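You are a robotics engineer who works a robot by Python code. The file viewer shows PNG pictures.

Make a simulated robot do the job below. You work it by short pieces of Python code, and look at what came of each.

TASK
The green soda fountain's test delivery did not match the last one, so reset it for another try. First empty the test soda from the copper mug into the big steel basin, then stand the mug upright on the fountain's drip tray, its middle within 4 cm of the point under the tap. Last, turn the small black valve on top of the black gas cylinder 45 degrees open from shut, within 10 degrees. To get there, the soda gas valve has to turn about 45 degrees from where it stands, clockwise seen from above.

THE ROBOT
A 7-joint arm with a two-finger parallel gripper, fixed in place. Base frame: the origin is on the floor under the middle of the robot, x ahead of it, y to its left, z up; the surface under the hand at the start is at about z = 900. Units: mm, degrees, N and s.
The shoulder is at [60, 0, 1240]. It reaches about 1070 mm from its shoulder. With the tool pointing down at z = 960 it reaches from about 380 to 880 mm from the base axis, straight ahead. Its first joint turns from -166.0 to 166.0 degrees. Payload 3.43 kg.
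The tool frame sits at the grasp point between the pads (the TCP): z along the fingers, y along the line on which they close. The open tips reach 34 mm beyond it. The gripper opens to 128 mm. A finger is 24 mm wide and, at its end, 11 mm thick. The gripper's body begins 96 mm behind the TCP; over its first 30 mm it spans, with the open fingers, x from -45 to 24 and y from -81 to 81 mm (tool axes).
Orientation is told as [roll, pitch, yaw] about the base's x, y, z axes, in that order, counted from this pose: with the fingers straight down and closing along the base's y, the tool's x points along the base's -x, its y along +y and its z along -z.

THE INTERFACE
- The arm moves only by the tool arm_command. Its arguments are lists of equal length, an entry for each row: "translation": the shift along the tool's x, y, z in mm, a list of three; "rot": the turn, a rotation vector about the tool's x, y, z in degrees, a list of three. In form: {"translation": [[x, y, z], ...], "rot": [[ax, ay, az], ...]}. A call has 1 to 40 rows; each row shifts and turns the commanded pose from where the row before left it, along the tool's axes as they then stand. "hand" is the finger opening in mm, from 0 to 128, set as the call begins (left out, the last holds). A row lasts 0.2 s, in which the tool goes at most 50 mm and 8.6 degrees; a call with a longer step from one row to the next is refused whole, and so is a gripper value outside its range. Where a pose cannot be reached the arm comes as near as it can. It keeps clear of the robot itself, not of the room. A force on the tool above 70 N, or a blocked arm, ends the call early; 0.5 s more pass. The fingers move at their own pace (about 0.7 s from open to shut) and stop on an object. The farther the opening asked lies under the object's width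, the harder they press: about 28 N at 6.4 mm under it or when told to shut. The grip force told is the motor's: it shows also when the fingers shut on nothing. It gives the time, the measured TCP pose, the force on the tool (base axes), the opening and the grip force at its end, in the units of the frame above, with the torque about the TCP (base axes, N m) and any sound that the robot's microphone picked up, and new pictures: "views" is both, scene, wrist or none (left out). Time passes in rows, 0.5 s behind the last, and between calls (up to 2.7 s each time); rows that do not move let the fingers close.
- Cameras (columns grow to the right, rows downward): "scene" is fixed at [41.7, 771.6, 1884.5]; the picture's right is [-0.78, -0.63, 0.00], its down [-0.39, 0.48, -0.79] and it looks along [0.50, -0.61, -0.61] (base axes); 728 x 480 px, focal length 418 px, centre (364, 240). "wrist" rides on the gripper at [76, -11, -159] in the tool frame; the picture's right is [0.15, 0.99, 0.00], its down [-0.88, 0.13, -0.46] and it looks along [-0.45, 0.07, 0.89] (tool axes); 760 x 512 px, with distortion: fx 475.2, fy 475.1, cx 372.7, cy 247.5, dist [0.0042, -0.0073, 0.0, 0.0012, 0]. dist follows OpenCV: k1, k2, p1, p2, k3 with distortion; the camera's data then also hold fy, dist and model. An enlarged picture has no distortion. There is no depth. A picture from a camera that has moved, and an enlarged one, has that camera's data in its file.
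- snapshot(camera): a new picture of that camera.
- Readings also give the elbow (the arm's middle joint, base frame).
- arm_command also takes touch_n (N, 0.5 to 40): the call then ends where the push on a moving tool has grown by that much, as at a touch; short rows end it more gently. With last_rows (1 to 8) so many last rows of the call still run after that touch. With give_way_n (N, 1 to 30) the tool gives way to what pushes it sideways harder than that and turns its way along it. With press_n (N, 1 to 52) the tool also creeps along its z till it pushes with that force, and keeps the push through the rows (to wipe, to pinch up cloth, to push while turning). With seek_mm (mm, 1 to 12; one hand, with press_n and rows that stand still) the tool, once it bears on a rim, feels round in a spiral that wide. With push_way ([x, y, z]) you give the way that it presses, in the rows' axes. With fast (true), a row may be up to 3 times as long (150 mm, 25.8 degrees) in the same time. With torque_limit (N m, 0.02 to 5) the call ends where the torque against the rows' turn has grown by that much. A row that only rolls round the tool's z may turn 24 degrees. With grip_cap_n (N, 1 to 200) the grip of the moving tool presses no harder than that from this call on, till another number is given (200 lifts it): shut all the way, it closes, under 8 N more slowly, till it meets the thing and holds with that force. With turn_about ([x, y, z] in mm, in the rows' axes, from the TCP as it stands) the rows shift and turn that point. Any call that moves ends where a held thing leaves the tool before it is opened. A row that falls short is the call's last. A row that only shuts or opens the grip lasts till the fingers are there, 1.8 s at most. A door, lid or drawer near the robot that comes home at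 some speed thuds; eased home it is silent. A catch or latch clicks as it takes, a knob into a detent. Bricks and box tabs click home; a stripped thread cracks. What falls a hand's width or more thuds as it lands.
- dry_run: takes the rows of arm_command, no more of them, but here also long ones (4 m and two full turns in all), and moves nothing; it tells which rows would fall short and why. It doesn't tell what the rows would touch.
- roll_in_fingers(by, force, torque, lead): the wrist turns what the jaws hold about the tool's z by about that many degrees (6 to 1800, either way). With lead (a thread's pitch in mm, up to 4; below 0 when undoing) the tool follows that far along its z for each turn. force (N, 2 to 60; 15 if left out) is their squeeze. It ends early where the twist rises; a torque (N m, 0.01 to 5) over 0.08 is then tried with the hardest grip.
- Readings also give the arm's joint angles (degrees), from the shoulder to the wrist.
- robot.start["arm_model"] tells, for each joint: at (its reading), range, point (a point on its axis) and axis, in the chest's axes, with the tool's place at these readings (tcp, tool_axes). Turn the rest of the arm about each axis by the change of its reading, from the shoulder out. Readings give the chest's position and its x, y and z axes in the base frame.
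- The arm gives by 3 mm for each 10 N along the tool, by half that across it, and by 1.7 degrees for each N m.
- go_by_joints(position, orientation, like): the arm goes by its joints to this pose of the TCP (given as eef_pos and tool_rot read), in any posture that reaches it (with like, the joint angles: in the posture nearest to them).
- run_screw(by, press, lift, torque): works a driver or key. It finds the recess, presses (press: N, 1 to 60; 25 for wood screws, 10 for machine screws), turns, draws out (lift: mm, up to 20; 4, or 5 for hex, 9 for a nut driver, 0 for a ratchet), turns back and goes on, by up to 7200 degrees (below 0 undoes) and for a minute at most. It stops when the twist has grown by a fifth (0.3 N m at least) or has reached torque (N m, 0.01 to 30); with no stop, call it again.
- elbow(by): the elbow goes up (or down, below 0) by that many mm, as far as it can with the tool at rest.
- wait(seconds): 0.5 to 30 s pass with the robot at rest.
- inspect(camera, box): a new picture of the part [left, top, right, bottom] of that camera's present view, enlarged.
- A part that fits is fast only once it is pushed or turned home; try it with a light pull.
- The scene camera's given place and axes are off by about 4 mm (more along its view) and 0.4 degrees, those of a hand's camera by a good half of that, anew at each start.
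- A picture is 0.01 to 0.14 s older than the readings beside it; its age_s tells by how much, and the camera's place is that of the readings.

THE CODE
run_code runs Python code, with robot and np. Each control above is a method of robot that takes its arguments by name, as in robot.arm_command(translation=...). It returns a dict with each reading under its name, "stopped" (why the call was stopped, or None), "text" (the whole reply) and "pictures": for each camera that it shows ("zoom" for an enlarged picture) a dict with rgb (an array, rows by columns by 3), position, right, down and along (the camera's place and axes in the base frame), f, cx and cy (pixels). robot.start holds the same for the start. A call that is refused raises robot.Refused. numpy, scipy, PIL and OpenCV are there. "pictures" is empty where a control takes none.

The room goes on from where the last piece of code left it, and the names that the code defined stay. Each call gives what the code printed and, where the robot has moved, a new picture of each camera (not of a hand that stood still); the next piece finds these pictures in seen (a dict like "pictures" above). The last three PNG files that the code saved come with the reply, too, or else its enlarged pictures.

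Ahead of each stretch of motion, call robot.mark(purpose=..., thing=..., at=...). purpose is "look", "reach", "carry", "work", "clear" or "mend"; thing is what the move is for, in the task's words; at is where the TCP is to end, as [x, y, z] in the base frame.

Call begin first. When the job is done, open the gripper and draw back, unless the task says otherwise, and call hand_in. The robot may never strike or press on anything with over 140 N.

Request:
begin()

```text
The code runs in /workdir/runs/start0.
t: 0.0
eef_pos: [505.4, -60.3, 1347.0]
tool_rot: [0.1, 0.0, 0.0]
force: [-0.6, 0.7, 0.1]
wrist_torque: [0.01, -0.02, 0.02]
gripper_width: 128.1
grasp_force: 0.1
joint angles: [62.8, 115.7, -60.3, 103.0, -56.2, 109.7, -126.9]
elbow: [266.2, -327.8, 1444.8]
chest position: [59.4, -0.5, 1239.9]
chest axes: [[1.0, 0.0001, 0.0001], [-0.0001, 1.0, 0.0001], [-0.0001, -0.0001, 1.0]]
at 0 s; pictures: scene, wrist
```

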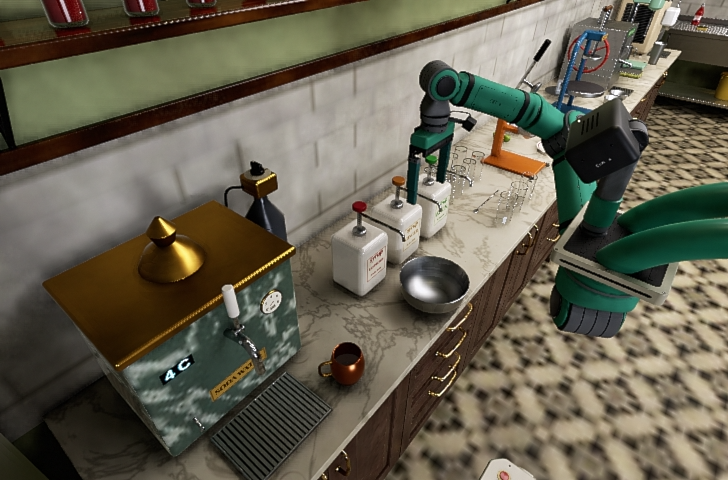

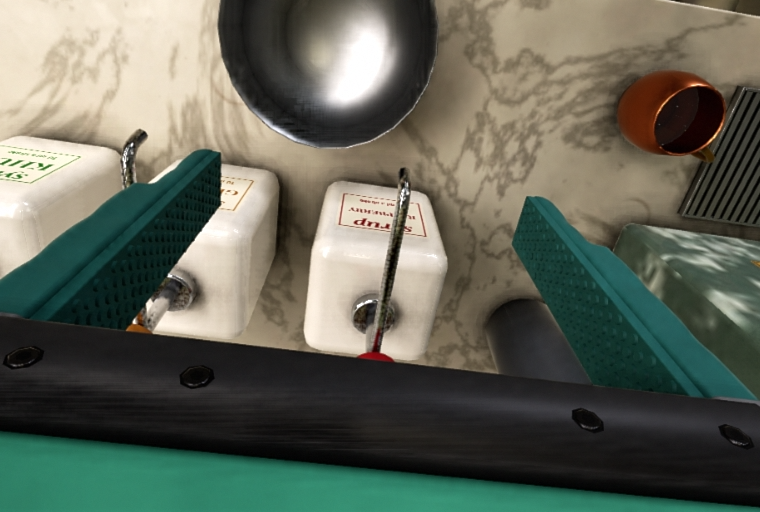

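```python
import numpy as np, json
from PIL import Image
s=robot.start
print(s.keys())
print(s['arm_model'])
for k,v in s['pictures'].items():
    print(k,{a:b for a,b in v.items() if a!='rgb'})
def save(p,name): Image.fromarray(np.asarray(p['rgb']).astype(np.uint8)).save(name)
Z={}
for n,box in dict(mug=[300,325,390,400],valve=[215,145,305,215],tray=[190,270,350,480]).items():
    r=robot.inspect(camera='scene',box=box)
    Z[n]=r['pictures']['zoom']
    print(n,{a:b for a,b in Z[n].items() if a!='rgb'},Z[n]['rgb'].shape)
    save(Z[n],n+'.png')
```

```text
dict_keys(['stopped', 'text', 't', 'eef_pos', 'tool_rot', 'force', 'wrist_torque', 'gripper_width', 'grasp_force', 'joint angles', 'elbow', 'chest position', 'chest axes', 'pictures', 'arm_model'])
{'at': [62.82, 115.73, -60.29, 103.0, -56.24, 109.73, -126.85], 'range': [[-164.0, 164.0], [-84.0, 124.0], [-147.0, 147.0], [2.0, 147.0], [-164.0, 164.0], [-115.0, 115.0], [-172.0, 172.0]], 'point': [[0.1, 0.1, 100.2], [0.1, 0.1, 0.2], [53.8, -104.4, 56.8], [206.3, -324.3, 206.9], [298.4, -257.7, 269.8], [446.3, -60.3, 358.1], [446.3, -60.3, 288.1]], 'axis': [[-0.0001, -0.0001, -1.0], [-0.8895, -0.4568, 0.0001], [0.4116, -0.8013, 0.4342], [-0.613, 0.1091, 0.7825], [0.5645, 0.7534, 0.3372], [-0.8002, 0.5998, -0.0004], [0.0001, -0.0005, -1.0]], 'slides': [False, False, False, False, False, False, False], 'tcp': [446.3, -60.4, 107.1], 'tool_axes': [[-1.0, 0.0, -0.0001], [0.0, 1.0, -0.0005], [0.0001, -0.0005, -1.0]]}
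scene {'position': array([  41.7,  771.6, 1884.5]), 'right': array([-0.7772, -0.6292,  0.    ]), 'down': array([-0.3852,  0.4758, -0.7908]), 'along': array([ 0.4976, -0.6146, -0.6121]), 'f': 417.8, 'cx': 364.0, 'cy': 240.0, 'age_s': 0.135}
wrist {'position': array([ 429.6,  -72.4, 1505. ]), 'right': array([-0.145 ,  0.9894, -0.0019]), 'down': array([0.8806, 0.1299, 0.4556]), 'along': array([ 0.4511,  0.0644, -0.8901]), 'f': 475.2, 'cx': 372.7, 'cy': 247.5, 'fy': 475.1, 'dist': array([ 0.0042, -0.0073,  0.    ,  0.0012,  0.    ]), 'model': 'radial', 'age_s': 0.124}
mug {'position': array([  41.7,  771.6, 1884.5]), 'right': array([-0.7772, -0.6292,  0.    ]), 'down': array([-0.3852,  0.4758, -0.7908]), 'along': array([ 0.4976, -0.6146, -0.6121]), 'f': 2673.8, 'cx': 485.6, 'cy': -544.0, 'age_s': 0.135} (480, 728, 3)
valve {'position': array([  41.7,  771.6, 1884.5]), 'right': array([-0.7772, -0.6292,  0.    ]), 'down': array([-0.3852,  0.4758, -0.7908]), 'along': array([ 0.4976, -0.6146, -0.6121]), 'f': 2864.8, 'cx': 1077.1, 'cy': 651.4, 'age_s': 0.135} (480, 728, 3)
tray {'position': array([  41.7,  771.6, 1884.5]), 'right': array([-0.7772, -0.6292,  0.    ]), 'down': array([-0.3852,  0.4758, -0.7908]), 'along': array([ 0.4976, -0.6146, -0.6121]), 'f': 954.9, 'cx': 578.9, 'cy': -68.6, 'age_s': 0.135} (480, 728, 3)
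at 0 s; pictures: mug.png, valve.png, tray.png
```

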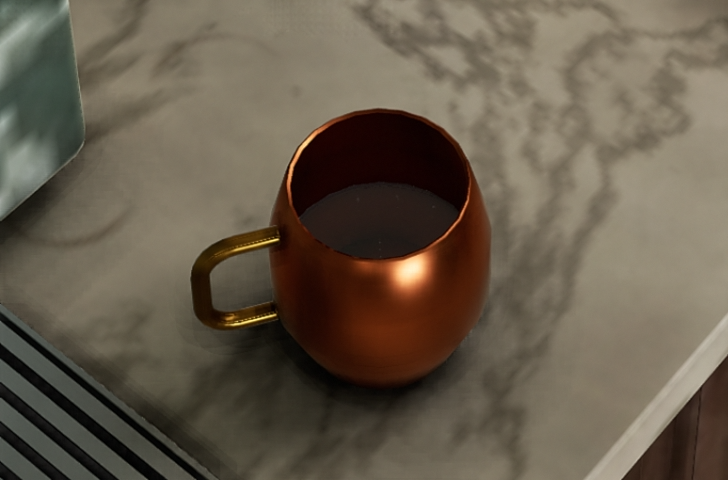

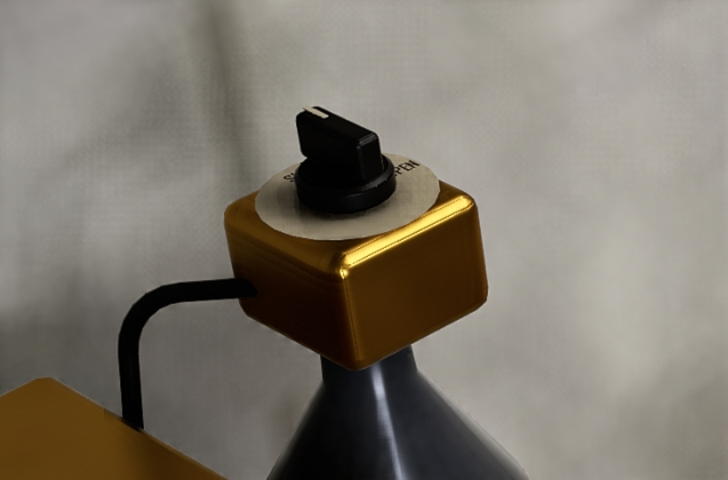

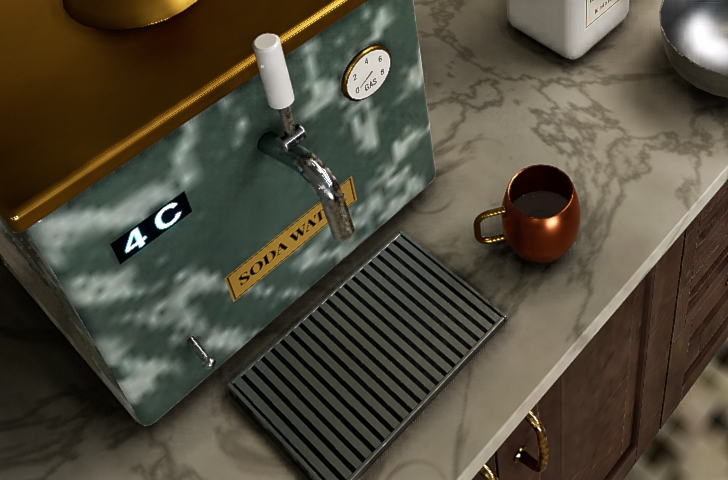

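```python
for n,cam,box in [('wmug','wrist',[600,50,760,190]),('wbasin','wrist',[190,0,470,180]),('basin','scene',[385,245,485,320])]:
    r=robot.inspect(camera=cam,box=box)
    Z[n]=r['pictures']['zoom']
    print(n,{a:b for a,b in Z[n].items() if a!='rgb'},Z[n]['rgb'].shape)
    save(Z[n],n+'.png')
```

```text
wmug {'position': array([ 429.6,  -72.4, 1505. ]), 'right': array([-0.145 ,  0.9894, -0.0019]), 'down': array([0.8806, 0.1299, 0.4556]), 'along': array([ 0.4511,  0.0644, -0.8901]), 'f': 1733.9, 'cx': -685.1, 'cy': 720.3, 'age_s': 0.124} (511, 760, 3)
wbasin {'position': array([ 429.6,  -72.4, 1505. ]), 'right': array([-0.145 ,  0.9894, -0.0019]), 'down': array([0.8806, 0.1299, 0.4556]), 'along': array([ 0.4511,  0.0644, -0.8901]), 'f': 1288.8, 'cx': 496.4, 'cy': 682.6, 'age_s': 0.124} (511, 760, 3)
basin {'position': array([  41.7,  771.6, 1884.5]), 'right': array([-0.7772, -0.6292,  0.    ]), 'down': array([-0.3852,  0.4758, -0.7908]), 'along': array([ 0.4976, -0.6146, -0.6121]), 'f': 2673.8, 'cx': -90.4, 'cy': -32.0, 'age_s': 0.135} (480, 728, 3)
at 0 s; pictures: wmug.png, wbasin.png, basin.png
```

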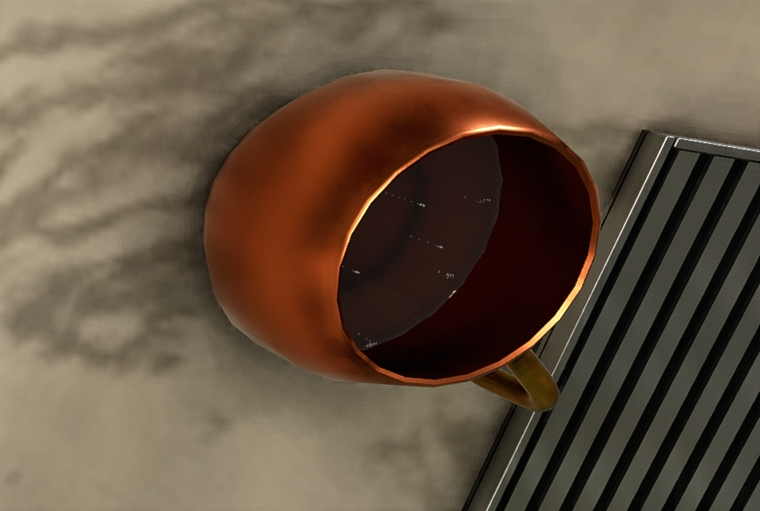

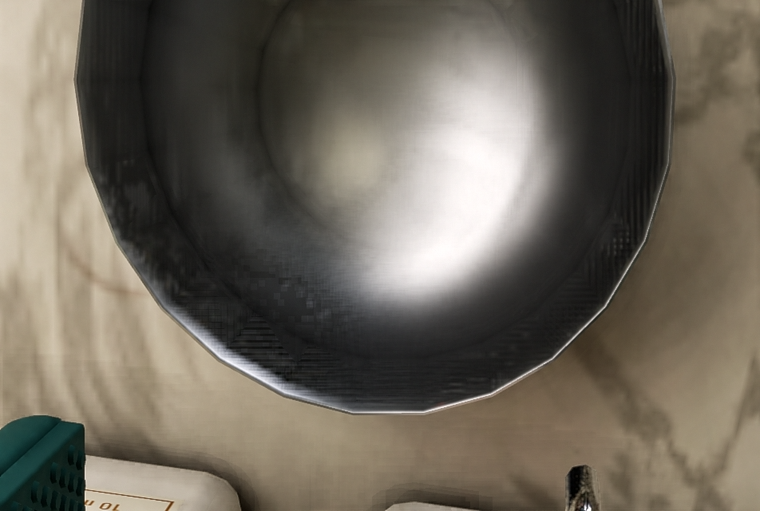

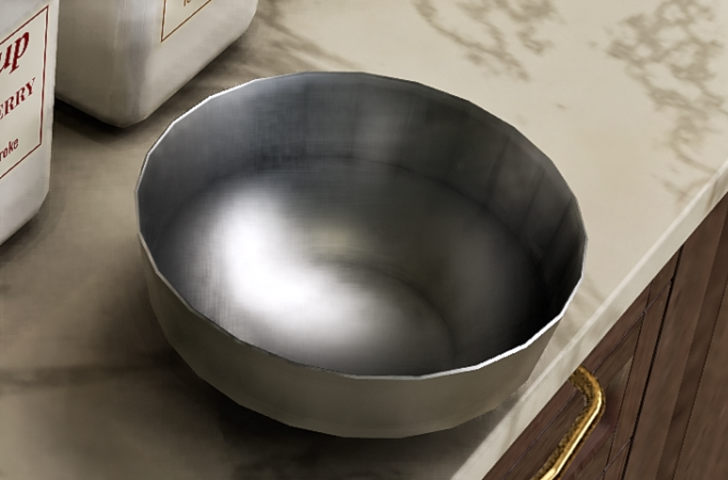

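```python
from scipy.optimize import least_squares
from scipy.spatial.transform import Rotation as Rot
import cv2
np.set_printoptions(precision=1,suppress=True)
def ray(p,u,v):
    x=(u-p['cx'])/p['f']; y=(v-p['cy'])/p.get('fy',p['f'])
    if 'dist' in p:
        K=np.array([[p['f'],0,p['cx']],[0,p.get('fy',p['f']),p['cy']],[0,0,1]])
        x,y=cv2.undistortPoints(np.array([[[u,v]]],float),K,np.array(p['dist']))[0,0]
    d=np.array(p['along'])+x*np.array(p['right'])+y*np.array(p['down'])
    return np.array(p['position']),d/np.linalg.norm(d)
def onz(p,u,v,z):
    o,d=ray(p,u,v); return o+d*(z-o[2])/d[2]
def proj(p,P):
    q=np.asarray(P,float)-p['position']
    z=q@p['along']
    return np.stack([p['cx']+p['f']*(q@p['right'])/z,p['cy']+p['f']*(q@p['down'])/z],-1)
def tri(*obs):
    A=np.zeros((3,3));b=np.zeros(3);R=[]
    for p,u,v in obs:
        o,d=ray(p,u,v);M=np.eye(3)-np.outer(d,d);A+=M;b+=M@o;R.append((o,M))
    P=np.linalg.solve(A,b)
    return P,[round(np.linalg.norm(M@(P-o)),1) for o,M in R]
def fitcirc(obs,x0):
    def res(x):
        r=[]
        for p,pts in obs:
            for u,v in pts:
                P=onz(p,u,v,x[2]); r.append(np.hypot(*(P[:2]-x[:2]))-x[3])
        return r
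    f=least_squares(res,x0); return f.x,np.std(f.fun)
mugS=[(287,190),(297,152),(330,121),(383,109),(430,120),(462,150),(471,185),(463,217),(432,249),(380,261),(330,249),(298,220)]
mugW=[(337,295),(345,245),(372,195),(420,153),(490,128),(545,135),(585,168),(599,220),(584,283),(535,342),(470,378),(420,385),(370,367),(345,335)]
print('mug rim',fitcirc([(Z['mug'],mugS),(Z['wmug'],mugW)],[480,320,1000,35]))
basS=[(136,195),(148,152),(175,120),(213,95),(262,78),(340,71),(420,83),(480,108),(545,157),(580,215),(587,250),(580,285),(560,318),(525,347),(478,367),(420,377),(358,377),(298,366),(240,342),(190,310),(157,272),(139,232)]
basW=[(75,78),(85,163),(116,240),(162,307),(219,360),(285,397),(355,414),(425,413),(493,394),(555,357),(608,304),(648,238),(670,161),(676,78)]
print('basin rim',fitcirc([(Z['basin'],basS),(Z['wbasin'],basW)],[480,-120,1000,120]))
print('tray corner',tri((Z['tray'],506,317),(Z['wmug'],668,137)))
print('tray corner far',tri((Z['tray'],401,233),(s['pictures']['wrist'],683,214)))
print('handle',tri((Z['mug'],200,265),(Z['wmug'],550,400)))
for n,cam,box in [('wtray','wrist',[600,60,760,330]),('tap','scene',[200,275,290,385]),('wcyl','wrist',[460,270,640,400])]:
    r=robot.inspect(camera=cam,box=box)
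    Z[n]=r['pictures']['zoom']
    save(Z[n],n+'.png')
```

```text
mug rim (array([493.9, 275.2, 994.4,  37. ]), np.float64(2.593456389049287))
basin rim (array([ 472.6, -111.1,  990.8,  108.3]), np.float64(1.9348372443600088))
tray corner (array([456.9, 379.8, 911.7]), [np.float64(3.9), np.float64(3.9)])
tray corner far (array([623.9, 379.7, 911.8]), [np.float64(4.9), np.float64(4.9)])
handle (array([535.2, 338.1, 970.5]), [np.float64(4.3), np.float64(4.3)])
at 0 s; pictures: wtray.png, tap.png, wcyl.png
```

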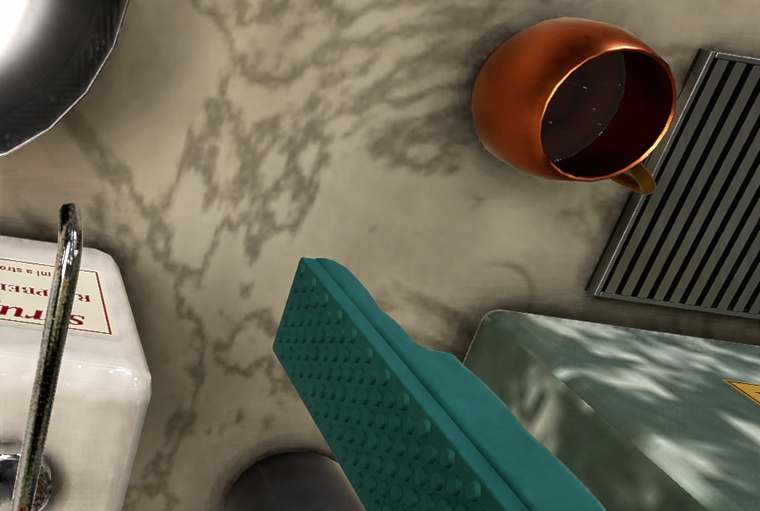

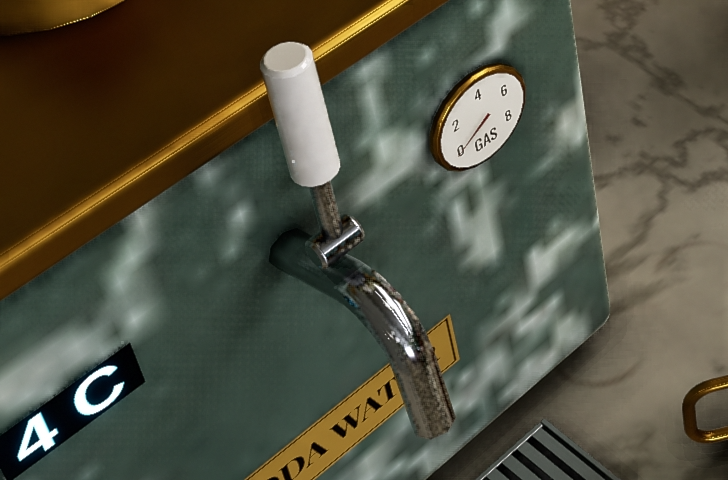

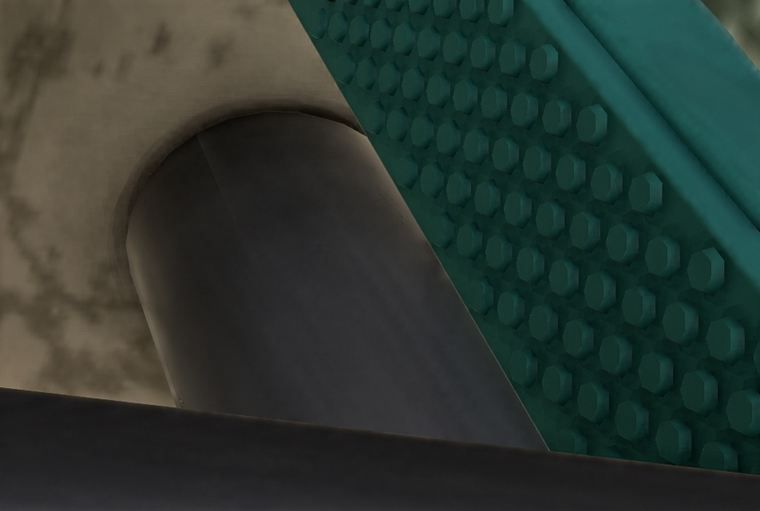

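```python
S=s['pictures']['scene'];W=s['pictures']['wrist']
def onplane(p,u,v,ax,val):
    o,d=ray(p,u,v); return o+d*(val-o[ax])/d[ax]
T=Z['tray']
print('tray corners',[onz(T,*q,912) for q in [(506,317),(401,233),(229,385)]],onz(S,258,487,912))
print('fountain bottom corners',onz(T,434,180,900),onz(T,145,426,900), onz(Z['wtray'],485,312,900))
for x in (640,650):
    print(x,'tap root',onplane(Z['tap'],292,252,0,x),'label',onplane(T,353,177,0,x),onplane(T,233,302,0,x),onplane(T,228,280,0,x))
    print('  top corners',onplane(S,118,368,0,x-10),onplane(S,295,249,0,x-10))
for y in (500,510,520):
    print(y,'spout end',onplane(Z['tap'],435,430,1,y),'bend',onplane(Z['tap'],385,305,1,y),'lever top',onplane(Z['tap'],286,57,1,y), 'root',onplane(Z['tap'],292,252,1,y))
print('cyl base',[onz(Z['wcyl'],*q,900) for q in [(127,235),(150,175),(200,133),(270,111),(330,118),(362,133)]])
print(fitcirc([(Z['wcyl'],[(127,235),(150,175),(200,133),(270,111),(330,118),(362,133)])],[800,200,900,50]))
print('counter edge',onz(Z['mug'],586,478,900),onz(Z['mug'],727,320,900),onz(Z['basin'],727,165,900),onz(W,660,0,900),onz(W,759,17,900))
print('syrup spout tip',tri((S,387,237),(W,404,172)))
print('red top',tri((S,359,206),(W,375,362)))
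r=robot.inspect(camera='scene',box=[320,140,480,320]);Z['syr']=r['pictures']['zoom'];save(Z['syr'],'syr.png')
r=robot.inspect(camera='scene',box=[0,130,330,400]);Z['fnt']=r['pictures']['zoom'];save(Z['fnt'],'fnt.png')
r=robot.inspect(camera='scene',box=[390,40,670,350]);Z['rob']=r['pictures']['zoom'];save(Z['rob'],'rob.png')
```

```text
tray corners [array([460.8, 380.7, 912. ]), array([629.3, 379.9, 912. ]), array([631.9, 616. , 912. ])] [462.4 615.2 912. ]
fountain bottom corners [661.8 295.9 900. ] [669.2 692.3 900. ] [650.1 312.4 900. ]
640 tap root [ 640.  497. 1175.] label [ 640.   418.8 1046.7] [ 640.   579.6 1011.2] [ 640.   576.4 1045.8]
  top corners [ 630.   702.5 1284.1] [ 630.   294.9 1285.3]
650 tap root [ 650.   492.4 1163.1] label [ 650.   412.9 1032.7] [650.  576.4 996.6] [ 650.   573.1 1031.8]
  top corners [ 640.   701.3 1273.9] [ 640.   286.8 1275.1]
500 spout end [ 540.8  500.  1121.3] bend [ 557.2  500.  1203.2] lever top [ 585.3  500.  1344.6] root [ 633.4  500.  1182.8]
510 spout end [ 522.4  510.  1149.4] bend [ 538.2  510.  1228.3] lever top [ 565.3  510.  1364.5] root [ 611.6  510.  1208.7]
520 spout end [ 504.   520.  1177.5] bend [ 519.2  520.  1253.4] lever top [ 545.3  520.  1384.4] root [ 589.8  520.  1234.5]
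cyl base [array([853.9, 167. , 900. ]), array([824.3, 168.6, 900. ]), array([802.3, 182.7, 900. ]), array([788.6, 206.6, 900. ]), array([788.3, 230.3, 900. ]), array([793.2, 244.7, 900. ])]
(array([ 429.6,  -72.4, 1505. ,    0. ]), np.float64(6.801645202597202e-07))
counter edge [387.5 280.2 900. ] [385.5 184.2 900. ] [ 381.9 -362.   900. ] [378.9 245.9 900. ] [378.5 365.1 900. ]
syrup spout tip (array([ 568.3,  -22.1, 1146.8]), [np.float64(26.7), np.float64(26.7)])
red top (array([ 703. ,  -31.3, 1197.8]), [np.float64(9.6), np.float64(9.6)])
at 0 s; pictures: syr.png, fnt.png, rob.png
```

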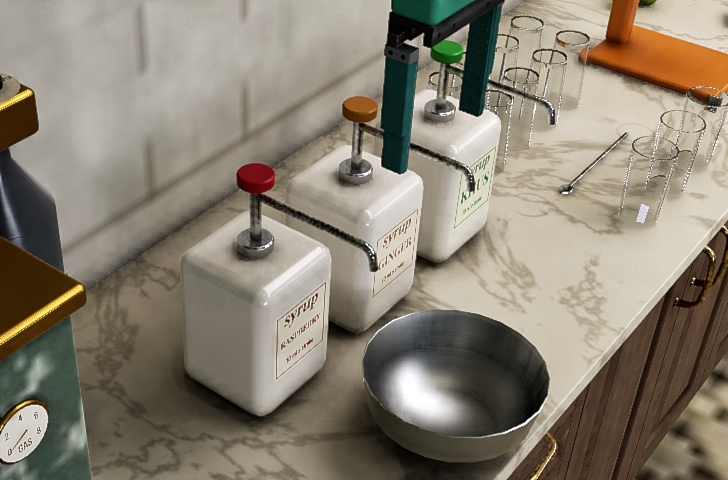

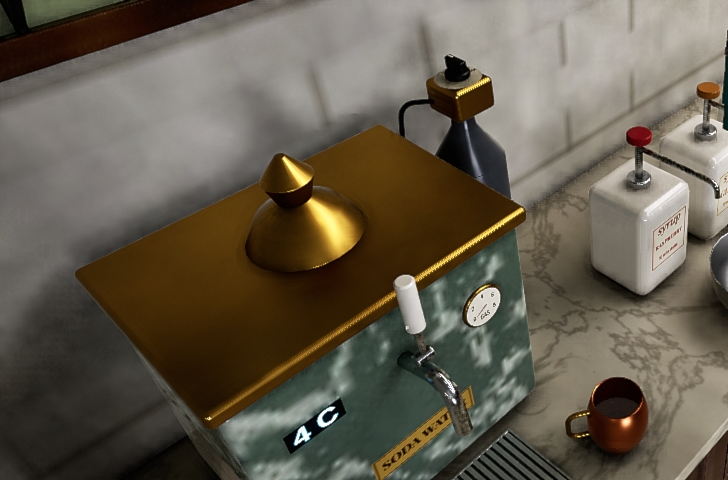

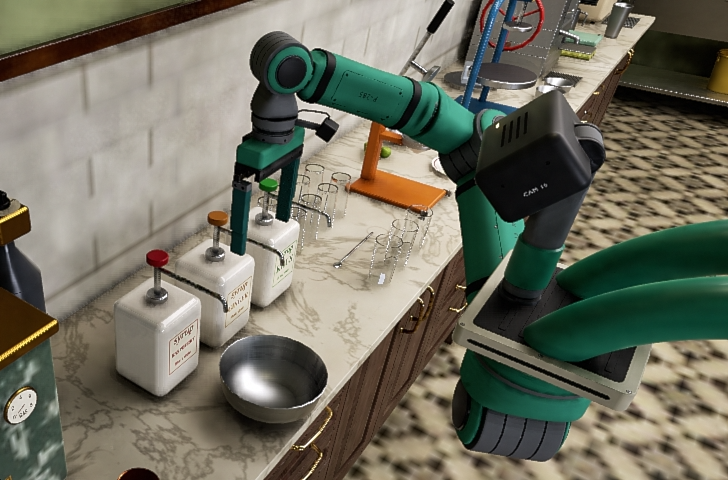

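```python
am=s['arm_model']; CH=np.array(s['chest position'])
q0=np.array(am['at']); PT=np.array(am['point']); AX=np.array(am['axis']); AX/=np.linalg.norm(AX,axis=1)[:,None]
RNG=np.array(am['range']); R0=np.diag([-1.,1,-1])
def fk(q):
    R=np.eye(3);t=np.zeros(3);pts=[]
    for i in range(7):
        pts.append(R@PT[i]+t+CH)
        Ri=Rot.from_rotvec(AX[i]*np.radians(q[i]-q0[i])).as_matrix()
        t=R@(PT[i]-Ri@PT[i])+t; R=R@Ri
    return R@np.array(am['tcp'])+t+CH, R@R0, np.array(pts)
def ik(P,R,qs,w=0.02):
    def res(q):
        p,r,_=fk(q)
        return np.r_[p-P,np.degrees(Rot.from_matrix(r@R.T).as_rotvec())*5,w*(q-qs)]
    f=least_squares(res,np.clip(qs,RNG[:,0]+.1,RNG[:,1]-.1),bounds=(RNG[:,0],RNG[:,1]))
    return f.x,np.linalg.norm(f.fun[:6])
def ori(yaw,dip,roll=0):
    # tool z heads toward 'yaw', 'dip' degrees under the level; roll 0 = camera under the hand
    return (Rot.from_euler('z',yaw,degrees=True)*Rot.from_euler('y',-(90-dip),degrees=True)).as_matrix()@R0@Rot.from_euler('z',roll,degrees=True).as_matrix()
def pose(r):
    return np.array(r['eef_pos'],float), Rot.from_euler('xyz',r['tool_rot'],degrees=True).as_matrix()@R0
def interp(P0,Ra,P1,Rb,n):
    rv=Rot.from_matrix(Ra.T@Rb).as_rotvec()
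    return [(P0+(P1-P0)*k/n,Ra@Rot.from_rotvec(rv*k/n).as_matrix()) for k in range(1,n+1)]
def rows(P,R,path):
    tr=[];ro=[]
    for p,r in path:
        tr.append([float(x) for x in R.T@(p-P)]);ro.append([float(x) for x in np.degrees(Rot.from_matrix(R.T@r).as_rotvec())]);P,R=p,r
    return dict(translation=tr,rot=ro)
Pc,Rc=pose(s)
print('syrup tips',tri((Z['syr'],374,269),(Z['wbasin'],580,470)),tri((Z['syr'],472,190),(W,143,133)))
for x in (830,840,850): print('valve top',onplane(Z['valve'],339,122,0,x),'dial',onplane(Z['valve'],348,193,0,x))
M=np.array([494,275,946.])
for name,roll in (('under',0),('top',180)):
  for yaw in (35,50):
    seq=[(M,ori(yaw,25,roll)),(np.array([440,-80,1075.]),ori(yaw,25,roll)),(np.array([440,-80,1075.]),ori(yaw,15,roll+70)),(np.array([440,-80,1075.]),ori(yaw,8,roll+135))]
    q=q0.copy();P,R=Pc,Rc
    print(name,yaw)
    for p,r in seq:
        for pp,rr in interp(P,R,p,r,10): q,e=ik(pp,rr,q)
        P,R=p,r; print('  ',q,round(e,1),fk(q)[2][3])
r=robot.inspect(camera='scene',box=[395,85,490,215]);Z['hand']=r['pictures']['zoom'];save(Z['hand'],'hand.png')
```

```text
syrup tips (array([ 541.9,  -32. , 1152. ]), [np.float64(3.9), np.float64(3.9)]) (array([ 540.3, -228.7, 1153.3]), [np.float64(2.0), np.float64(2.0)])
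valve top [ 830.   217.6 1406.9] dial [ 830.   219.1 1378.9]
valve top [ 840.   210.6 1400.8] dial [ 840.   212.1 1372.5]
valve top [ 850.   203.6 1394.7] dial [ 850.   205.1 1366.1]
under 35
   [  79.8   16.7 -111.3  141.9 -164.    69.6 -172. ] 34.0 [ 116.2 -102.8  819.7]
   [ 108.7  101.2 -108.5  147.  -106.2    5.3 -172. ] 16.9 [ -41.9 -418.8 1311.8]
   [ 112.5   92.9 -112.9  147.   -69.    -0.1 -148.7] 9.7 [ -72.2 -416.5 1246. ]
   [ 116.7   83.7 -114.2  147.   -38.6    2.  -120.5] 1.3 [-100.7 -401.2 1175.6]
under 50
   [  60.9   47.8 -109.1  140.2 -164.    53.9 -146.3] 0.0 [ 245.4 -255.3  938.5]
   [  95.6  123.6 -124.4  141.5 -124.1  -24.3 -156.2] 0.0 [  56.2 -376.3 1461.8]
   [  89.5  123.7 -136.1  139.7 -114.1  -39.9 -101.4] 0.0 [  91.  -378.  1456.6]
   [  82.6  123.5 -145.8  138.  -110.4  -52.7  -43.3] 0.0 [ 130.9 -375.3 1451.8]
top 35
   [ 121.3    7.5 -147.   141.9 -164.    70.7   -5.5] 28.8 [ 66.4 -31.5 804.8]
   [  50.    13.6   -2.6  147.  -103.1  111.   -19.7] 16.6 [ 152.  -107.7  827.3]
   [  22.1    6.6   29.6  147.  -100.3  104.8   41.9] 9.5 [130.5 -50.8 812.4]
   [ 16.7   0.6  34.9 147.  -97.1  95.2 102.4] 1.4 [ 88.9 -33.4 805.9]
top 50
   [  65.    39.3 -107.4  140.1 -159.6   56.9   22.2] 0.0 [ 206.9 -224.8  896. ]
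   [112.1  70.2 -91.  141.4 -74.5  45.2 -31. ] 0.0 [ -56.4 -394.5 1092.6]
   [ 114.9   74.8 -100.5  139.7  -57.4   31.6   17.4] 0.0 [ -80.3 -395.6 1118.7]
   [ 114.5   79.7 -107.8  138.   -30.9   24.3   53.2] 0.0 [ -81.5 -403.5 1150. ]
at 0 s; pictures: hand.png
```

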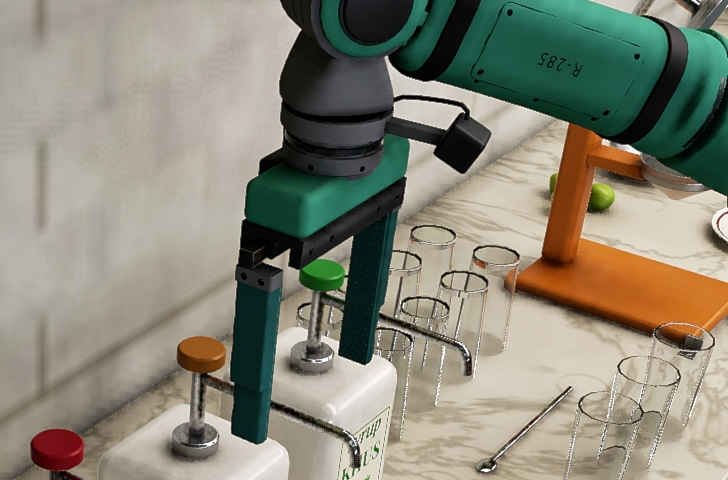

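```python
def seqrows(P,R,seq,ns):
    path=[];p0,r0=P,R
    for (p,r),n in zip(seq,ns):
        path+=interp(p0,r0,p,r,n);p0,r0=p,r
    return path
for name,roll in (('under',0),('top',180)):
  for yaw in (57,70):
    Rg=ori(yaw,25,roll)
    seq=[(M-110*Rg[:,2]+[0,0,20],Rg),(M,Rg),(M+[0,0,100],Rg),(np.array([440,-90,1075.]),Rg),(np.array([440,-90,1075.]),ori(yaw,15,roll+70)),(np.array([440,-90,1075.]),ori(yaw,8,roll+135))]
    r=robot.dry_run(**rows(Pc,Rc,seqrows(Pc,Rc,seq,[8,2,1,4,3,3])))
    print(name,yaw,r['text'])
print(r.keys())
```

```text
under 57 would fall short: row 5, 6, 7, 8, 9, 10, 11, 12, 13, 14, 15, 16, 17, 18 (row 5: joint 4 at its end (1 is at the shoulder); short by 18.0 mm and 4.0 degrees; another posture of the arm reaches the last pose)
under 70 would fall short: row 14, 15 (row 14: the arm would meet the robot's body; short by 46.0 mm and 0.0 degrees; another posture of the arm reaches the last pose)
top 57 would fall short: row 7, 8, 9, 12, 13, 14 (row 7: joint 4 at its end (1 is at the shoulder); short by 6.0 mm and 2.0 degrees; another posture of the arm reaches the last pose)
top 70 every row is in reach
dict_keys(['stopped', 'text', 'every row is in reach', 'pictures'])
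at 0 s; pictures: scene, wrist
```

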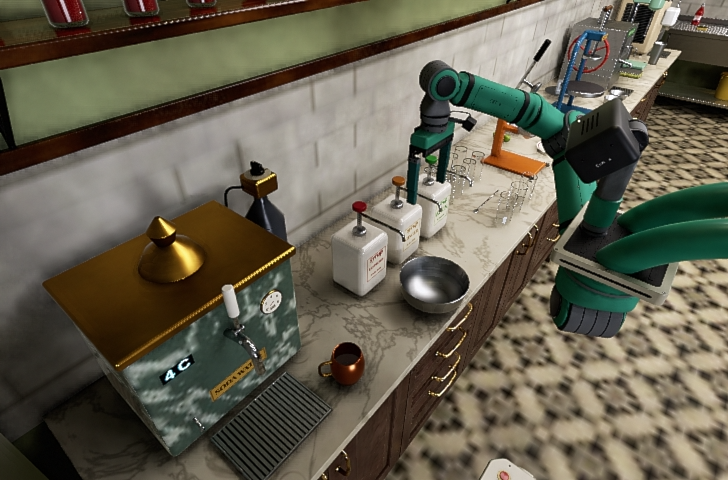

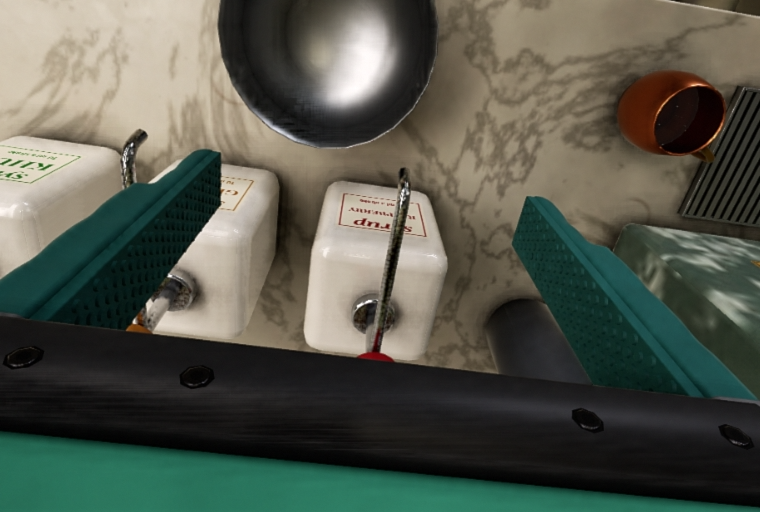

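```python
def ik_el(P,R,ez,qs):
    def res(q):
        p,r,pts=fk(q)
        return np.r_[p-P,np.degrees(Rot.from_matrix(r@R.T).as_rotvec())*5,0.3*(pts[3][2]-ez)]
    f=least_squares(res,qs)
    return f.x,np.linalg.norm(f.fun)
def scan(P,R,qs,label):
    print(label, 'wrist',P-251*R[:,2])
    q,e=ik(P,R,qs)
    for ez in (1000,1100,1200,1300,1400,1450):
        qq,e=ik_el(P,R,ez,q)
        m=np.minimum(qq-RNG[:,0],RNG[:,1]-qq)
        print('   ',ez,qq,'margin',round(m.min()),'j',m.argmin()+1,'el',fk(qq)[2][3],round(e,1))
    return q
for name,roll in (('under',0),('top',180)):
    yaw=72;Rg=ori(yaw,22,roll)
    q=q0.copy();P,R=Pc,Rc
    for lab,(p,r) in zip(['pre','grasp','over','pour'],[(M-100*Rg[:,2]+[0,0,10],Rg),(M,Rg),(np.array([440,-100,1075.]),Rg),(np.array([440,-100,1075.]),ori(yaw,8,roll+135))]):
        for pp,rr in interp(P,R,p,r,10): q,e=ik(pp,rr,q)
        P,R=p,r
        scan(p,r,q,name+' '+lab)
```

```text
under pre wrist [ 393.4  -34.5 1087.5]
    1000 [  77.2   57.6 -102.7  138.6 -104.3   39.8 -197.2] margin -25 j 7 el [ 178.5 -344.9 1000. ] 0.0
    1100 [  72.4   73.  -109.1  138.6 -108.2   22.9 -187.8] margin -16 j 7 el [ 220.5 -381.1 1100. ] 0.0
    1200 [  66.4   87.1 -116.2  138.6 -137.8    8.1 -153.2] margin 8 j 4 el [ 266.1 -382.8 1200. ] 0.0
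    1300 [  58.1  101.  -125.4  138.6 -242.    13.4  -43.8] margin -78 j 5 el [ 315.2 -349.  1300. ] 0.0
    1400 [  43.8  115.7 -140.7  138.6  -75.1  -34.2 -203.9] margin -32 j 7 el [ 369.8 -262.3 1400. ] 0.0
    1450 [  28.9  123.6 -156.2  138.6  -75.7  -50.3 -197.7] margin -26 j 7 el [ 402. -171. 1450.] 0.0
under grasp wrist [ 422.1   53.7 1040. ]
    1000 [  61.3   58.  -106.6  130.8 -123.5   31.4 -181.1] margin -9 j 7 el [ 267.7 -299.5 1000. ] 0.0
    1100 [  55.1   73.4 -113.8  130.8 -145.5   18.  -150.6] margin 16 j 4 el [ 325.5 -316.8 1100. ] 0.0
    1200 [  47.5   87.6 -122.2  130.8 -201.1   15.6  -86.7] margin -37 j 5 el [ 377.7 -296.5 1200. ] 0.0
    1300 [  36.5  101.6 -133.7  130.8 -234.1   28.4  -44.5] margin -70 j 5 el [ 423.5 -233.7 1300. ] 0.0
    1400 [  14.4  116.4 -156.6  130.8 -242.3   52.9  -21.7] margin -78 j 5 el [ 456.6  -85.6 1400. ] 0.0
    1450 [  -8.6  121.1 -180.   131.  -240.3   72.4   -9.3] margin -76 j 5 el [ 448.2   58.1 1429.8] 6.5
under over wrist [ 368.1 -321.3 1169. ]
    1000 [ 102.2   55.3  -77.3  125.3 -239.2  -76.   -50.9] margin -75 j 5 el [  21.8 -362.9 1000. ] 0.0
    1100 [ 104.3   71.1  -88.7  125.3 -228.   -61.8  -62.1] margin -64 j 5 el [  -3.1 -409.  1100. ] 0.0
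    1200 [ 103.5   85.4  -97.9  125.3 -213.6  -51.3  -76.5] margin -50 j 5 el [  -2.5 -430.6 1200. ] 0.0
    1300 [ 100.4   99.5 -107.4  125.3 -194.   -44.8  -96.2] margin -30 j 5 el [  20.1 -430.9 1300. ] 0.0
    1400 [  93.7  114.2 -119.8  125.3 -168.6  -44.4 -121.6] margin -5 j 5 el [  68.7 -406.4 1400. ] 0.0
    1450 [  87.5  122.2 -129.   125.3 -154.6  -47.8 -135.6] margin 2 j 2 el [ 107.7 -380.  1450. ] 0.0
under pour wrist [ 363.2 -336.4 1109.9]
    1000 [ 107.    56.2  -86.8  121.9 -226.1  -67.9   69.9] margin -62 j 5 el [  -7.6 -358.6 1000. ] 0.0
    1100 [ 106.3   71.9  -97.4  121.9 -211.1  -56.9   54.5] margin -47 j 5 el [ -17.7 -406.5 1100. ] 0.0
    1200 [ 103.2   86.3 -106.9  121.9 -192.7  -50.8   35.8] margin -29 j 5 el [  -1.6 -430.7 1200. ] 0.0
    1300 [  97.4  100.4 -117.7  121.9 -171.1  -50.2   13.8] margin -7 j 5 el [  39.4 -432.3 1300. ] 0.0
    1400 [  86.3  115.2 -133.7  121.9 -148.1  -57.3   -9.7] margin 9 j 2 el [ 114.9 -402.7 1400. ] 0.0
    1450 [  75.   123.3 -148.   121.9 -135.8  -66.1  -22.3] margin -1 j 3 el [ 179.4 -363.8 1450. ] 0.0
top pre wrist [ 393.4  -34.5 1087.5]
    1000 [  77.2   57.6 -102.6  138.6 -104.2   39.8  -17.3] margin 8 j 4 el [ 178.6 -344.9 1000. ] 0.0
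    1100 [  72.4   72.9 -109.1  138.6 -107.9   22.9   -8. ] margin 8 j 4 el [ 220.6 -381.1 1100. ] 0.0
    1200 [  66.4   87.1 -116.2  138.6   42.8   -8.1 -153.8] margin 8 j 4 el [ 266.1 -382.8 1200. ] 0.0
    1300 [  58.1  101.  -125.4  138.6  -62.3  -13.3  -43.5] margin 8 j 4 el [ 315.2 -349.  1300. ] 0.0
    1400 [  43.8  115.7 -140.7  138.6  -75.3  -34.1  -23.7] margin 6 j 3 el [ 369.8 -262.4 1400. ] 0.0
    1450 [  29.   123.6 -156.1  138.6  -75.9  -50.3  -17.6] margin -9 j 3 el [ 401.9 -171.2 1450. ] 0.0
top grasp wrist [ 422.1   53.7 1040. ]
    1000 [  61.3   58.  -106.6  130.8   56.7  -31.4 -181.2] margin -9 j 7 el [ 267.8 -299.5 1000. ] 0.0
    1100 [  55.1   73.4 -113.8  130.8   34.8  -18.  -150.8] margin 16 j 4 el [ 325.5 -316.8 1100. ] 0.0
    1200 [  47.5   87.6 -122.2  130.8  -21.1  -15.5  -86.7] margin 16 j 4 el [ 377.6 -296.5 1200. ] 0.0
    1300 [  36.5  101.6 -133.7  130.8  -54.2  -28.3  -44.4] margin 13 j 3 el [ 423.4 -233.7 1300. ] 0.0
    1400 [  14.4  116.4 -156.6  130.8  -62.4  -52.8  -21.6] margin -10 j 3 el [ 456.5  -85.6 1400. ] 0.0
    1450 [  -8.5  121.1 -180.   130.9  -60.3  -72.3   -9.2] margin -33 j 3 el [ 448.2   57.9 1429.8] 6.5
top over wrist [ 368.1 -321.3 1169. ]
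    1000 [ 102.1   55.3  -77.3  125.3 -239.2  -76.1  129. ] margin -75 j 5 el [  22.  -362.9 1000. ] 0.0
    1100 [ 104.3   71.1  -88.6  125.3 -228.   -61.9  117.9] margin -64 j 5 el [  -2.9 -409.  1100. ] 0.0
    1200 [ 103.5   85.4  -97.8  125.3 -213.6  -51.4  103.5] margin -50 j 5 el [  -2.3 -430.6 1200. ] 0.0
    1300 [ 100.3   99.5 -107.4  125.3 -194.   -44.9   83.8] margin -30 j 5 el [  20.4 -430.9 1300. ] 0.0
    1400 [  93.6  114.2 -119.8  125.3 -168.7  -44.5   58.5] margin -5 j 5 el [  68.9 -406.4 1400. ] 0.0
    1450 [  87.5  122.2 -129.   125.3 -154.6  -47.8   44.4] margin 2 j 2 el [ 107.9 -380.  1450. ] 0.0
top pour wrist [ 363.2 -336.4 1109.9]
    1000 [ 107.    56.2  -86.9  121.9 -226.   -67.8  249.8] margin -78 j 7 el [  -7.8 -358.6 1000. ] 0.0
    1100 [ 106.4   71.9  -97.4  121.9 -211.1  -56.9  234.4] margin -62 j 7 el [ -17.9 -406.4 1100. ] 0.0
    1200 [ 103.2   86.3 -106.9  121.9 -192.7  -50.7  215.7] margin -44 j 7 el [  -1.8 -430.7 1200. ] 0.0
    1300 [  97.4  100.4 -117.7  121.9 -171.   -50.2  193.7] margin -22 j 7 el [  39.4 -432.3 1300. ] 0.0
    1400 [  86.3  115.2 -133.7  121.9 -148.   -57.4  170.2] margin 2 j 7 el [ 115.  -402.7 1400. ] 0.0
    1450 [  74.9  123.3 -148.1  121.9 -135.7  -66.1  157.6] margin -1 j 3 el [ 179.6 -363.7 1450. ] 0.0
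at 0 s; pictures: none, as the robot has not moved
```

```python
BAS=np.array([473,-111,991.]);BR=110
th=np.radians(np.arange(0,360,4))
OBS={'basin':np.c_[BAS[0]+BR*np.cos(th),BAS[1]+BR*np.sin(th),np.full(len(th),991.)]}
sp=[]
for y in (-31,-229,-427):
    sp+=[[x,y,1165+ (x-540)*0.1] for x in range(540,720,10)]+[[540,y,1150]]
    sp+=[[635,yy,z] for yy in np.arange(y-60,y+61,15) for z in range(900,1120,15)]
OBS['syrup']=np.array(sp,float)
OBS['tap']=np.array([[545,497,z] for z in range(1110,1200,10)]+[[x,497,1190] for x in range(545,650,10)]+[[592,497,z] for z in range(1190,1345,10)],float)
OBS['fount']=np.array([[x,y,z] for x in (645,) for y in range(290,705,15) for z in range(900,1290,15)]+[[x,290,z] for x in range(645,930,15) for z in range(900,1290,15)]+[[x,y,1285] for x in range(630,930,15) for y in range(285,705,15)],float)
OBS['counter']=np.array([[x,y,900] for x in range(380,650,15) for y in range(-600,700,15)],float)
def segd(A,B,X):
    t=np.clip((X-A)@(B-A)/((B-A)@(B-A)),0,1); return np.linalg.norm(X-A-t[:,None]*(B-A),axis=1).min()
def boxd(P,R,lo,hi,X):
    L=(X-P)@R; return np.linalg.norm(np.maximum(np.maximum(np.array(lo)-L,L-np.array(hi)),0),axis=1).min()
def clear(q,hw=64):
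    P,R,pts=fk(q); w=pts[5]; u=(w-pts[4]);u/=np.linalg.norm(u)
    out={}
    for k,X in OBS.items():
        d={'fore':segd(w,w-385*u,X)-55,'upper':segd(pts[1],pts[3],X)-75,'wrist':segd(w,P-170*R[:,2],X)-60,
           'body':boxd(P,R,[-48,-83,-165],[32,83,-96],X),'cam':boxd(P,R,[55,-35,-205],[112,15,-145],X),
           'fing':min(boxd(P,R,[-12,hw,-96],[12,hw+20,34],X),boxd(P,R,[-12,-hw-20,-96],[12,-hw,34],X))}
        m=min(d,key=d.get); out[k]=(d[m],m)
    k=min(out,key=lambda k:out[k][0]); return out[k][0],k+'/'+out[k][1],out
def sim(q,path,hw=64,every=1,show=True):
    worst=(1e9,)
    for i,(p,r) in enumerate(path):
        qn,e=ik(p,r,q); dq=np.abs(qn-q).max(); q=qn
        c=clear(q,hw); m=np.minimum(q-RNG[:,0],RNG[:,1]-q)
        if show and (i%every==0 or i==len(path)-1): print(i+1,p,q,'dq',round(dq),'mrg',round(m.min()),'el',fk(q)[2][3],'clr',round(c[0]),c[1],'err',round(e,1))
    return q
for yaw,dip in ((60,30),(66,28)):
    Rg=ori(yaw,dip,180); f=np.array([np.cos(np.radians(yaw)),np.sin(np.radians(yaw)),0])
    pre=M-60*f+[0,0,95]
    # roll the short way for joint 7
    n=22; path=[]
    for k in range(1,n+1):
        t=k/n
        path.append((Pc+(pre-Pc)*t,ori(yaw*t,90-(90-dip)*t,180*t)))
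    print('----',yaw,dip)
    q=sim(q0,path,every=3)
    q=sim(q,interp(pre,Rg,M,Rg,4),every=2)
    ov=np.array([450,-95,1085.])
    q=sim(q,seqrows(M,Rg,[(M+[0,-30,110],Rg),(ov,ori(66,dip,180))],[3,8]),hw=46,every=2)
    q=sim(q,[(ov,ori(66,dip+(3-dip)*t,180+135*t)) for t in np.linspace(0,1,9)[1:]],hw=46,every=2)
```

```text
---- 60 30
1 [ 503.5  -47.4 1333.1] [  63.8  116.   -60.6  107.   -57.2  105.4 -119.6] dq 7 mrg 8 el [ 259.7 -327.4 1448.7] clr 144 syrup/fing err 0.0
4 [ 497.9   -8.8 1291.4] [ 66.3 116.5 -61.7 118.2 -61.5  92.4 -97.2] dq 8 mrg 7 el [ 245.2 -334.2 1451.2] clr 108 syrup/fing err 0.0
7 [ 492.2   29.9 1249.6] [ 67.7 116.3 -63.7 128.3 -68.   79.6 -73.1] dq 8 mrg 8 el [ 238.2 -339.7 1448.5] clr 75 syrup/fing err 0.0
10 [ 486.6   68.5 1207.9] [ 67.5 114.7 -67.3 137.2 -78.1  67.9 -47. ] dq 9 mrg 9 el [ 242.7 -344.8 1435.8] clr 101 syrup/fing err 0.0
13 [ 480.9  107.1 1166.2] [ 65.  109.6 -72.9 144.5 -93.4  60.3 -18.9] dq 9 mrg 3 el [ 265.7 -351.6 1397. ] clr 127 syrup/body err 0.0
16 [ 475.3  145.8 1124.5] [  60.7   97.1  -78.7  147.  -108.1   59.9    2.5] dq 5 mrg 0 el [ 304.5 -356.3 1301.4] clr 100 syrup/body err 11.7
19 [ 469.6  184.4 1082.7] [  58.7   75.6  -82.6  147.  -119.7   63.2   12.6] dq 8 mrg 0 el [ 313.  -340.3 1136.7] clr 77 syrup/body err 19.6
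22 [ 464.  223. 1041.] [  62.3   54.1  -89.   147.  -128.4   62.4   18. ] dq 6 mrg 0 el [ 259.3 -293.3  985.6] clr 20 basin/fore err 6.0
1 [ 471.5  236.  1017.2] [  62.    51.4  -92.7  145.8 -133.3   62.    17.4] dq 5 mrg 1 el [ 254.  -280.3  967.6] clr 5 basin/fore err 0.0
3 [486.5 262.  969.8] [  61.    47.5  -98.3  140.3 -139.3   58.4   14.6] dq 3 mrg 7 el [ 247.8 -257.6  942. ] clr -17 basin/fore err 0.0
4 [494. 275. 946.] [  60.3   45.7 -100.5  137.3 -141.7   56.3   13.3] dq 3 mrg 10 el [ 245.4 -246.3  931.2] clr -21 basin/fore err 0.0
1 [494.  265.  982.7] [  58.5   48.5  -95.3  140.  -138.    59.3   15.7] dq 5 mrg 7 el [ 262.7 -254.9  949.6] clr -24 basin/fore err 0.0
3 [ 494.  245. 1056.] [  55.1   55.6  -84.2  143.7 -129.    63.8   20.9] dq 6 mrg 3 el [ 298.8 -273.3  997.8] clr 3 basin/fore err 0.0
5 [ 483.   160.  1063.2] [  70.8   58.2  -84.7  145.3 -113.1   59.     7.6] dq 8 mrg 2 el [ 219.4 -337.9 1014.3] clr 58 syrup/body err 0.0
7 [ 472.    75.  1070.5] [ 84.5  59.4 -82.9 143.3 -94.5  58.9 -10. ] dq 9 mrg 4 el [ 135.8 -371.4 1023.2] clr 26 syrup/body err 0.0
9 [ 461.   -10.  1077.8] [ 94.3  58.9 -79.  138.  -78.5  65.2 -26.5] dq 8 mrg 9 el [  71.2 -378.5 1022.4] clr 59 basin/fing err 0.0
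11 [ 450.  -95. 1085.] [100.   59.1 -74.6 130.  -67.2  73.9 -39.3] dq 6 mrg 17 el [  32.  -379.7 1026. ] clr 54 syrup/body err 0.0
1 [ 450.  -95. 1085.] [101.9  59.2 -77.  129.5 -64.6  70.9 -25.7] dq 14 mrg 18 el [  20.5 -378.5 1025.5] clr 50 syrup/body err 0.0
3 [ 450.  -95. 1085.] [105.1  60.4 -82.3 128.2 -58.1  64.5   0.3] dq 13 mrg 19 el [  -0.9 -378.3 1030.3] clr 38 basin/body err 0.0
5 [ 450.  -95. 1085.] [107.6  62.8 -88.3 126.8 -49.5  58.3  24.3] dq 12 mrg 20 el [ -18.6 -381.7 1042.6] clr 34 basin/body err 0.0
7 [ 450.  -95. 1085.] [108.8  65.9 -94.5 125.2 -38.4  53.1  46. ] dq 11 mrg 22 el [ -29.9 -387.6 1059.5] clr 17 basin/body err 0.0
8 [ 450.  -95. 1085.] [109.   67.4 -97.5 124.4 -32.1  51.3  56.1] dq 10 mrg 23 el [ -32.6 -391.  1068.6] clr 18 basin/body err 0.0
---- 66 28
1 [ 503.8  -47.6 1333.1] [  63.8  116.   -60.5  107.   -57.3  105.4 -119.9] dq 7 mrg 8 el [ 259.8 -327.6 1448.2] clr 144 syrup/fing err 0.0
4 [ 498.9   -9.3 1291.4] [ 66.3 116.1 -61.5 118.3 -61.9  92.5 -98.2] dq 7 mrg 8 el [ 245.7 -335.7 1448.3] clr 107 syrup/fing err 0.0
7 [ 494.    28.9 1249.6] [ 67.8 115.2 -63.3 128.4 -68.6  79.7 -75.1] dq 8 mrg 9 el [ 239.  -343.6 1441.2] clr 71 syrup/fing err 0.0
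10 [ 489.1   67.2 1207.9] [ 67.8 112.6 -67.  137.1 -78.7  68.  -50.4] dq 8 mrg 10 el [ 243.3 -352.  1422. ] clr 95 syrup/fing err 0.0
13 [ 484.2  105.4 1166.2] [ 65.9 106.5 -72.6 144.  -93.2  60.1 -24.7] dq 8 mrg 3 el [ 263.5 -361.9 1375. ] clr 121 syrup/body err 0.0
16 [ 479.4  143.7 1124.5] [  63.    94.1  -79.   147.  -107.8   57.5   -4.5] dq 5 mrg 0 el [ 291.6 -368.  1278.8] clr 96 syrup/body err 5.2
19 [ 474.5  181.9 1082.7] [  62.2   75.6  -84.6  147.  -117.9   57.1    5.9] dq 6 mrg 0 el [ 292.1 -354.6 1135.7] clr 70 syrup/body err 6.9
22 [ 469.6  220.2 1041. ] [  64.8   60.4  -92.2  144.5 -121.5   51.5   12.2] dq 4 mrg 3 el [ 256.8 -324.4 1024.3] clr 41 basin/fore err 0.0
1 [ 475.7  233.9 1017.2] [  63.7   58.   -95.1  142.4 -125.1   50.7   11.2] dq 4 mrg 5 el [ 258.  -311.3 1006.8] clr 18 basin/fore err 0.0
3 [487.9 261.3 969.8] [  61.6   53.6 -100.1  137.5 -131.1   48.5    9.1] dq 3 mrg 10 el [ 258.7 -285.3  976.2] clr -21 basin/fore err 0.0
4 [494. 275. 946.] [  60.5   51.5 -102.1  134.6 -133.5   47.1    8. ] dq 3 mrg 12 el [ 258.7 -272.3  962.9] clr -36 basin/fore err 0.0
1 [494.  265.  982.7] [  59.6   54.4  -97.5  137.3 -130.1   49.5   10.3] dq 5 mrg 10 el [ 271.3 -282.   982.6] clr -20 basin/fore err 0.0
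3 [ 494.  245. 1056.] [  57.8   61.1  -87.6  141.  -121.7   53.    14.8] dq 5 mrg 6 el [ 296.6 -301.5 1031.3] clr 29 basin/fore err 0.0
5 [ 483.   160.  1063.2] [  72.6   64.3  -88.6  142.9 -106.4   49.1    1.4] dq 8 mrg 4 el [ 215.7 -362.3 1052.7] clr 48 syrup/body err 0.0
7 [ 472.    75.  1070.5] [ 85.7  64.9 -86.9 141.4 -88.4  51.  -16.4] dq 9 mrg 6 el [ 129.3 -390.9 1058. ] clr 23 syrup/body err 0.0
9 [ 461.   -10.  1077.8] [ 95.7  63.6 -83.1 136.9 -73.7  58.8 -31.8] dq 7 mrg 10 el [  60.4 -394.  1051.5] clr 60 syrup/fing err 0.0
11 [ 450.  -95. 1085.] [102.1  63.1 -78.9 129.7 -63.4  68.  -43.3] dq 5 mrg 17 el [  16.2 -391.1 1050.6] clr 54 syrup/body err 0.0
1 [ 450.  -95. 1085.] [103.7  63.9 -81.5 129.1 -60.2  64.8 -30.2] dq 13 mrg 18 el [   5.6 -391.7 1054.5] clr 51 syrup/body err 0.0
3 [ 450.  -95. 1085.] [106.2  66.4 -87.1 127.9 -52.4  58.3  -5.4] dq 12 mrg 19 el [ -12.6 -394.9 1068. ] clr 36 basin/body err 0.0
5 [ 450.  -95. 1085.] [107.6  69.6 -93.1 126.6 -42.   52.5  16.9] dq 11 mrg 20 el [ -25.1 -400.2 1086.8] clr 32 basin/body err 0.0
7 [ 450.  -95. 1085.] [108.   73.  -99.  125.2 -29.5  48.6  37.1] dq 10 mrg 22 el [ -30.  -406.3 1106.9] clr 17 basin/body err 0.0
8 [ 450.  -95. 1085.] [ 107.7   74.6 -101.9  124.4  -22.7   47.6   46.7] dq 10 mrg 23 el [ -29.6 -409.4 1116.5] clr 18 basin/body err 0.0
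at 0 s; pictures: none, as the robot has not moved
```

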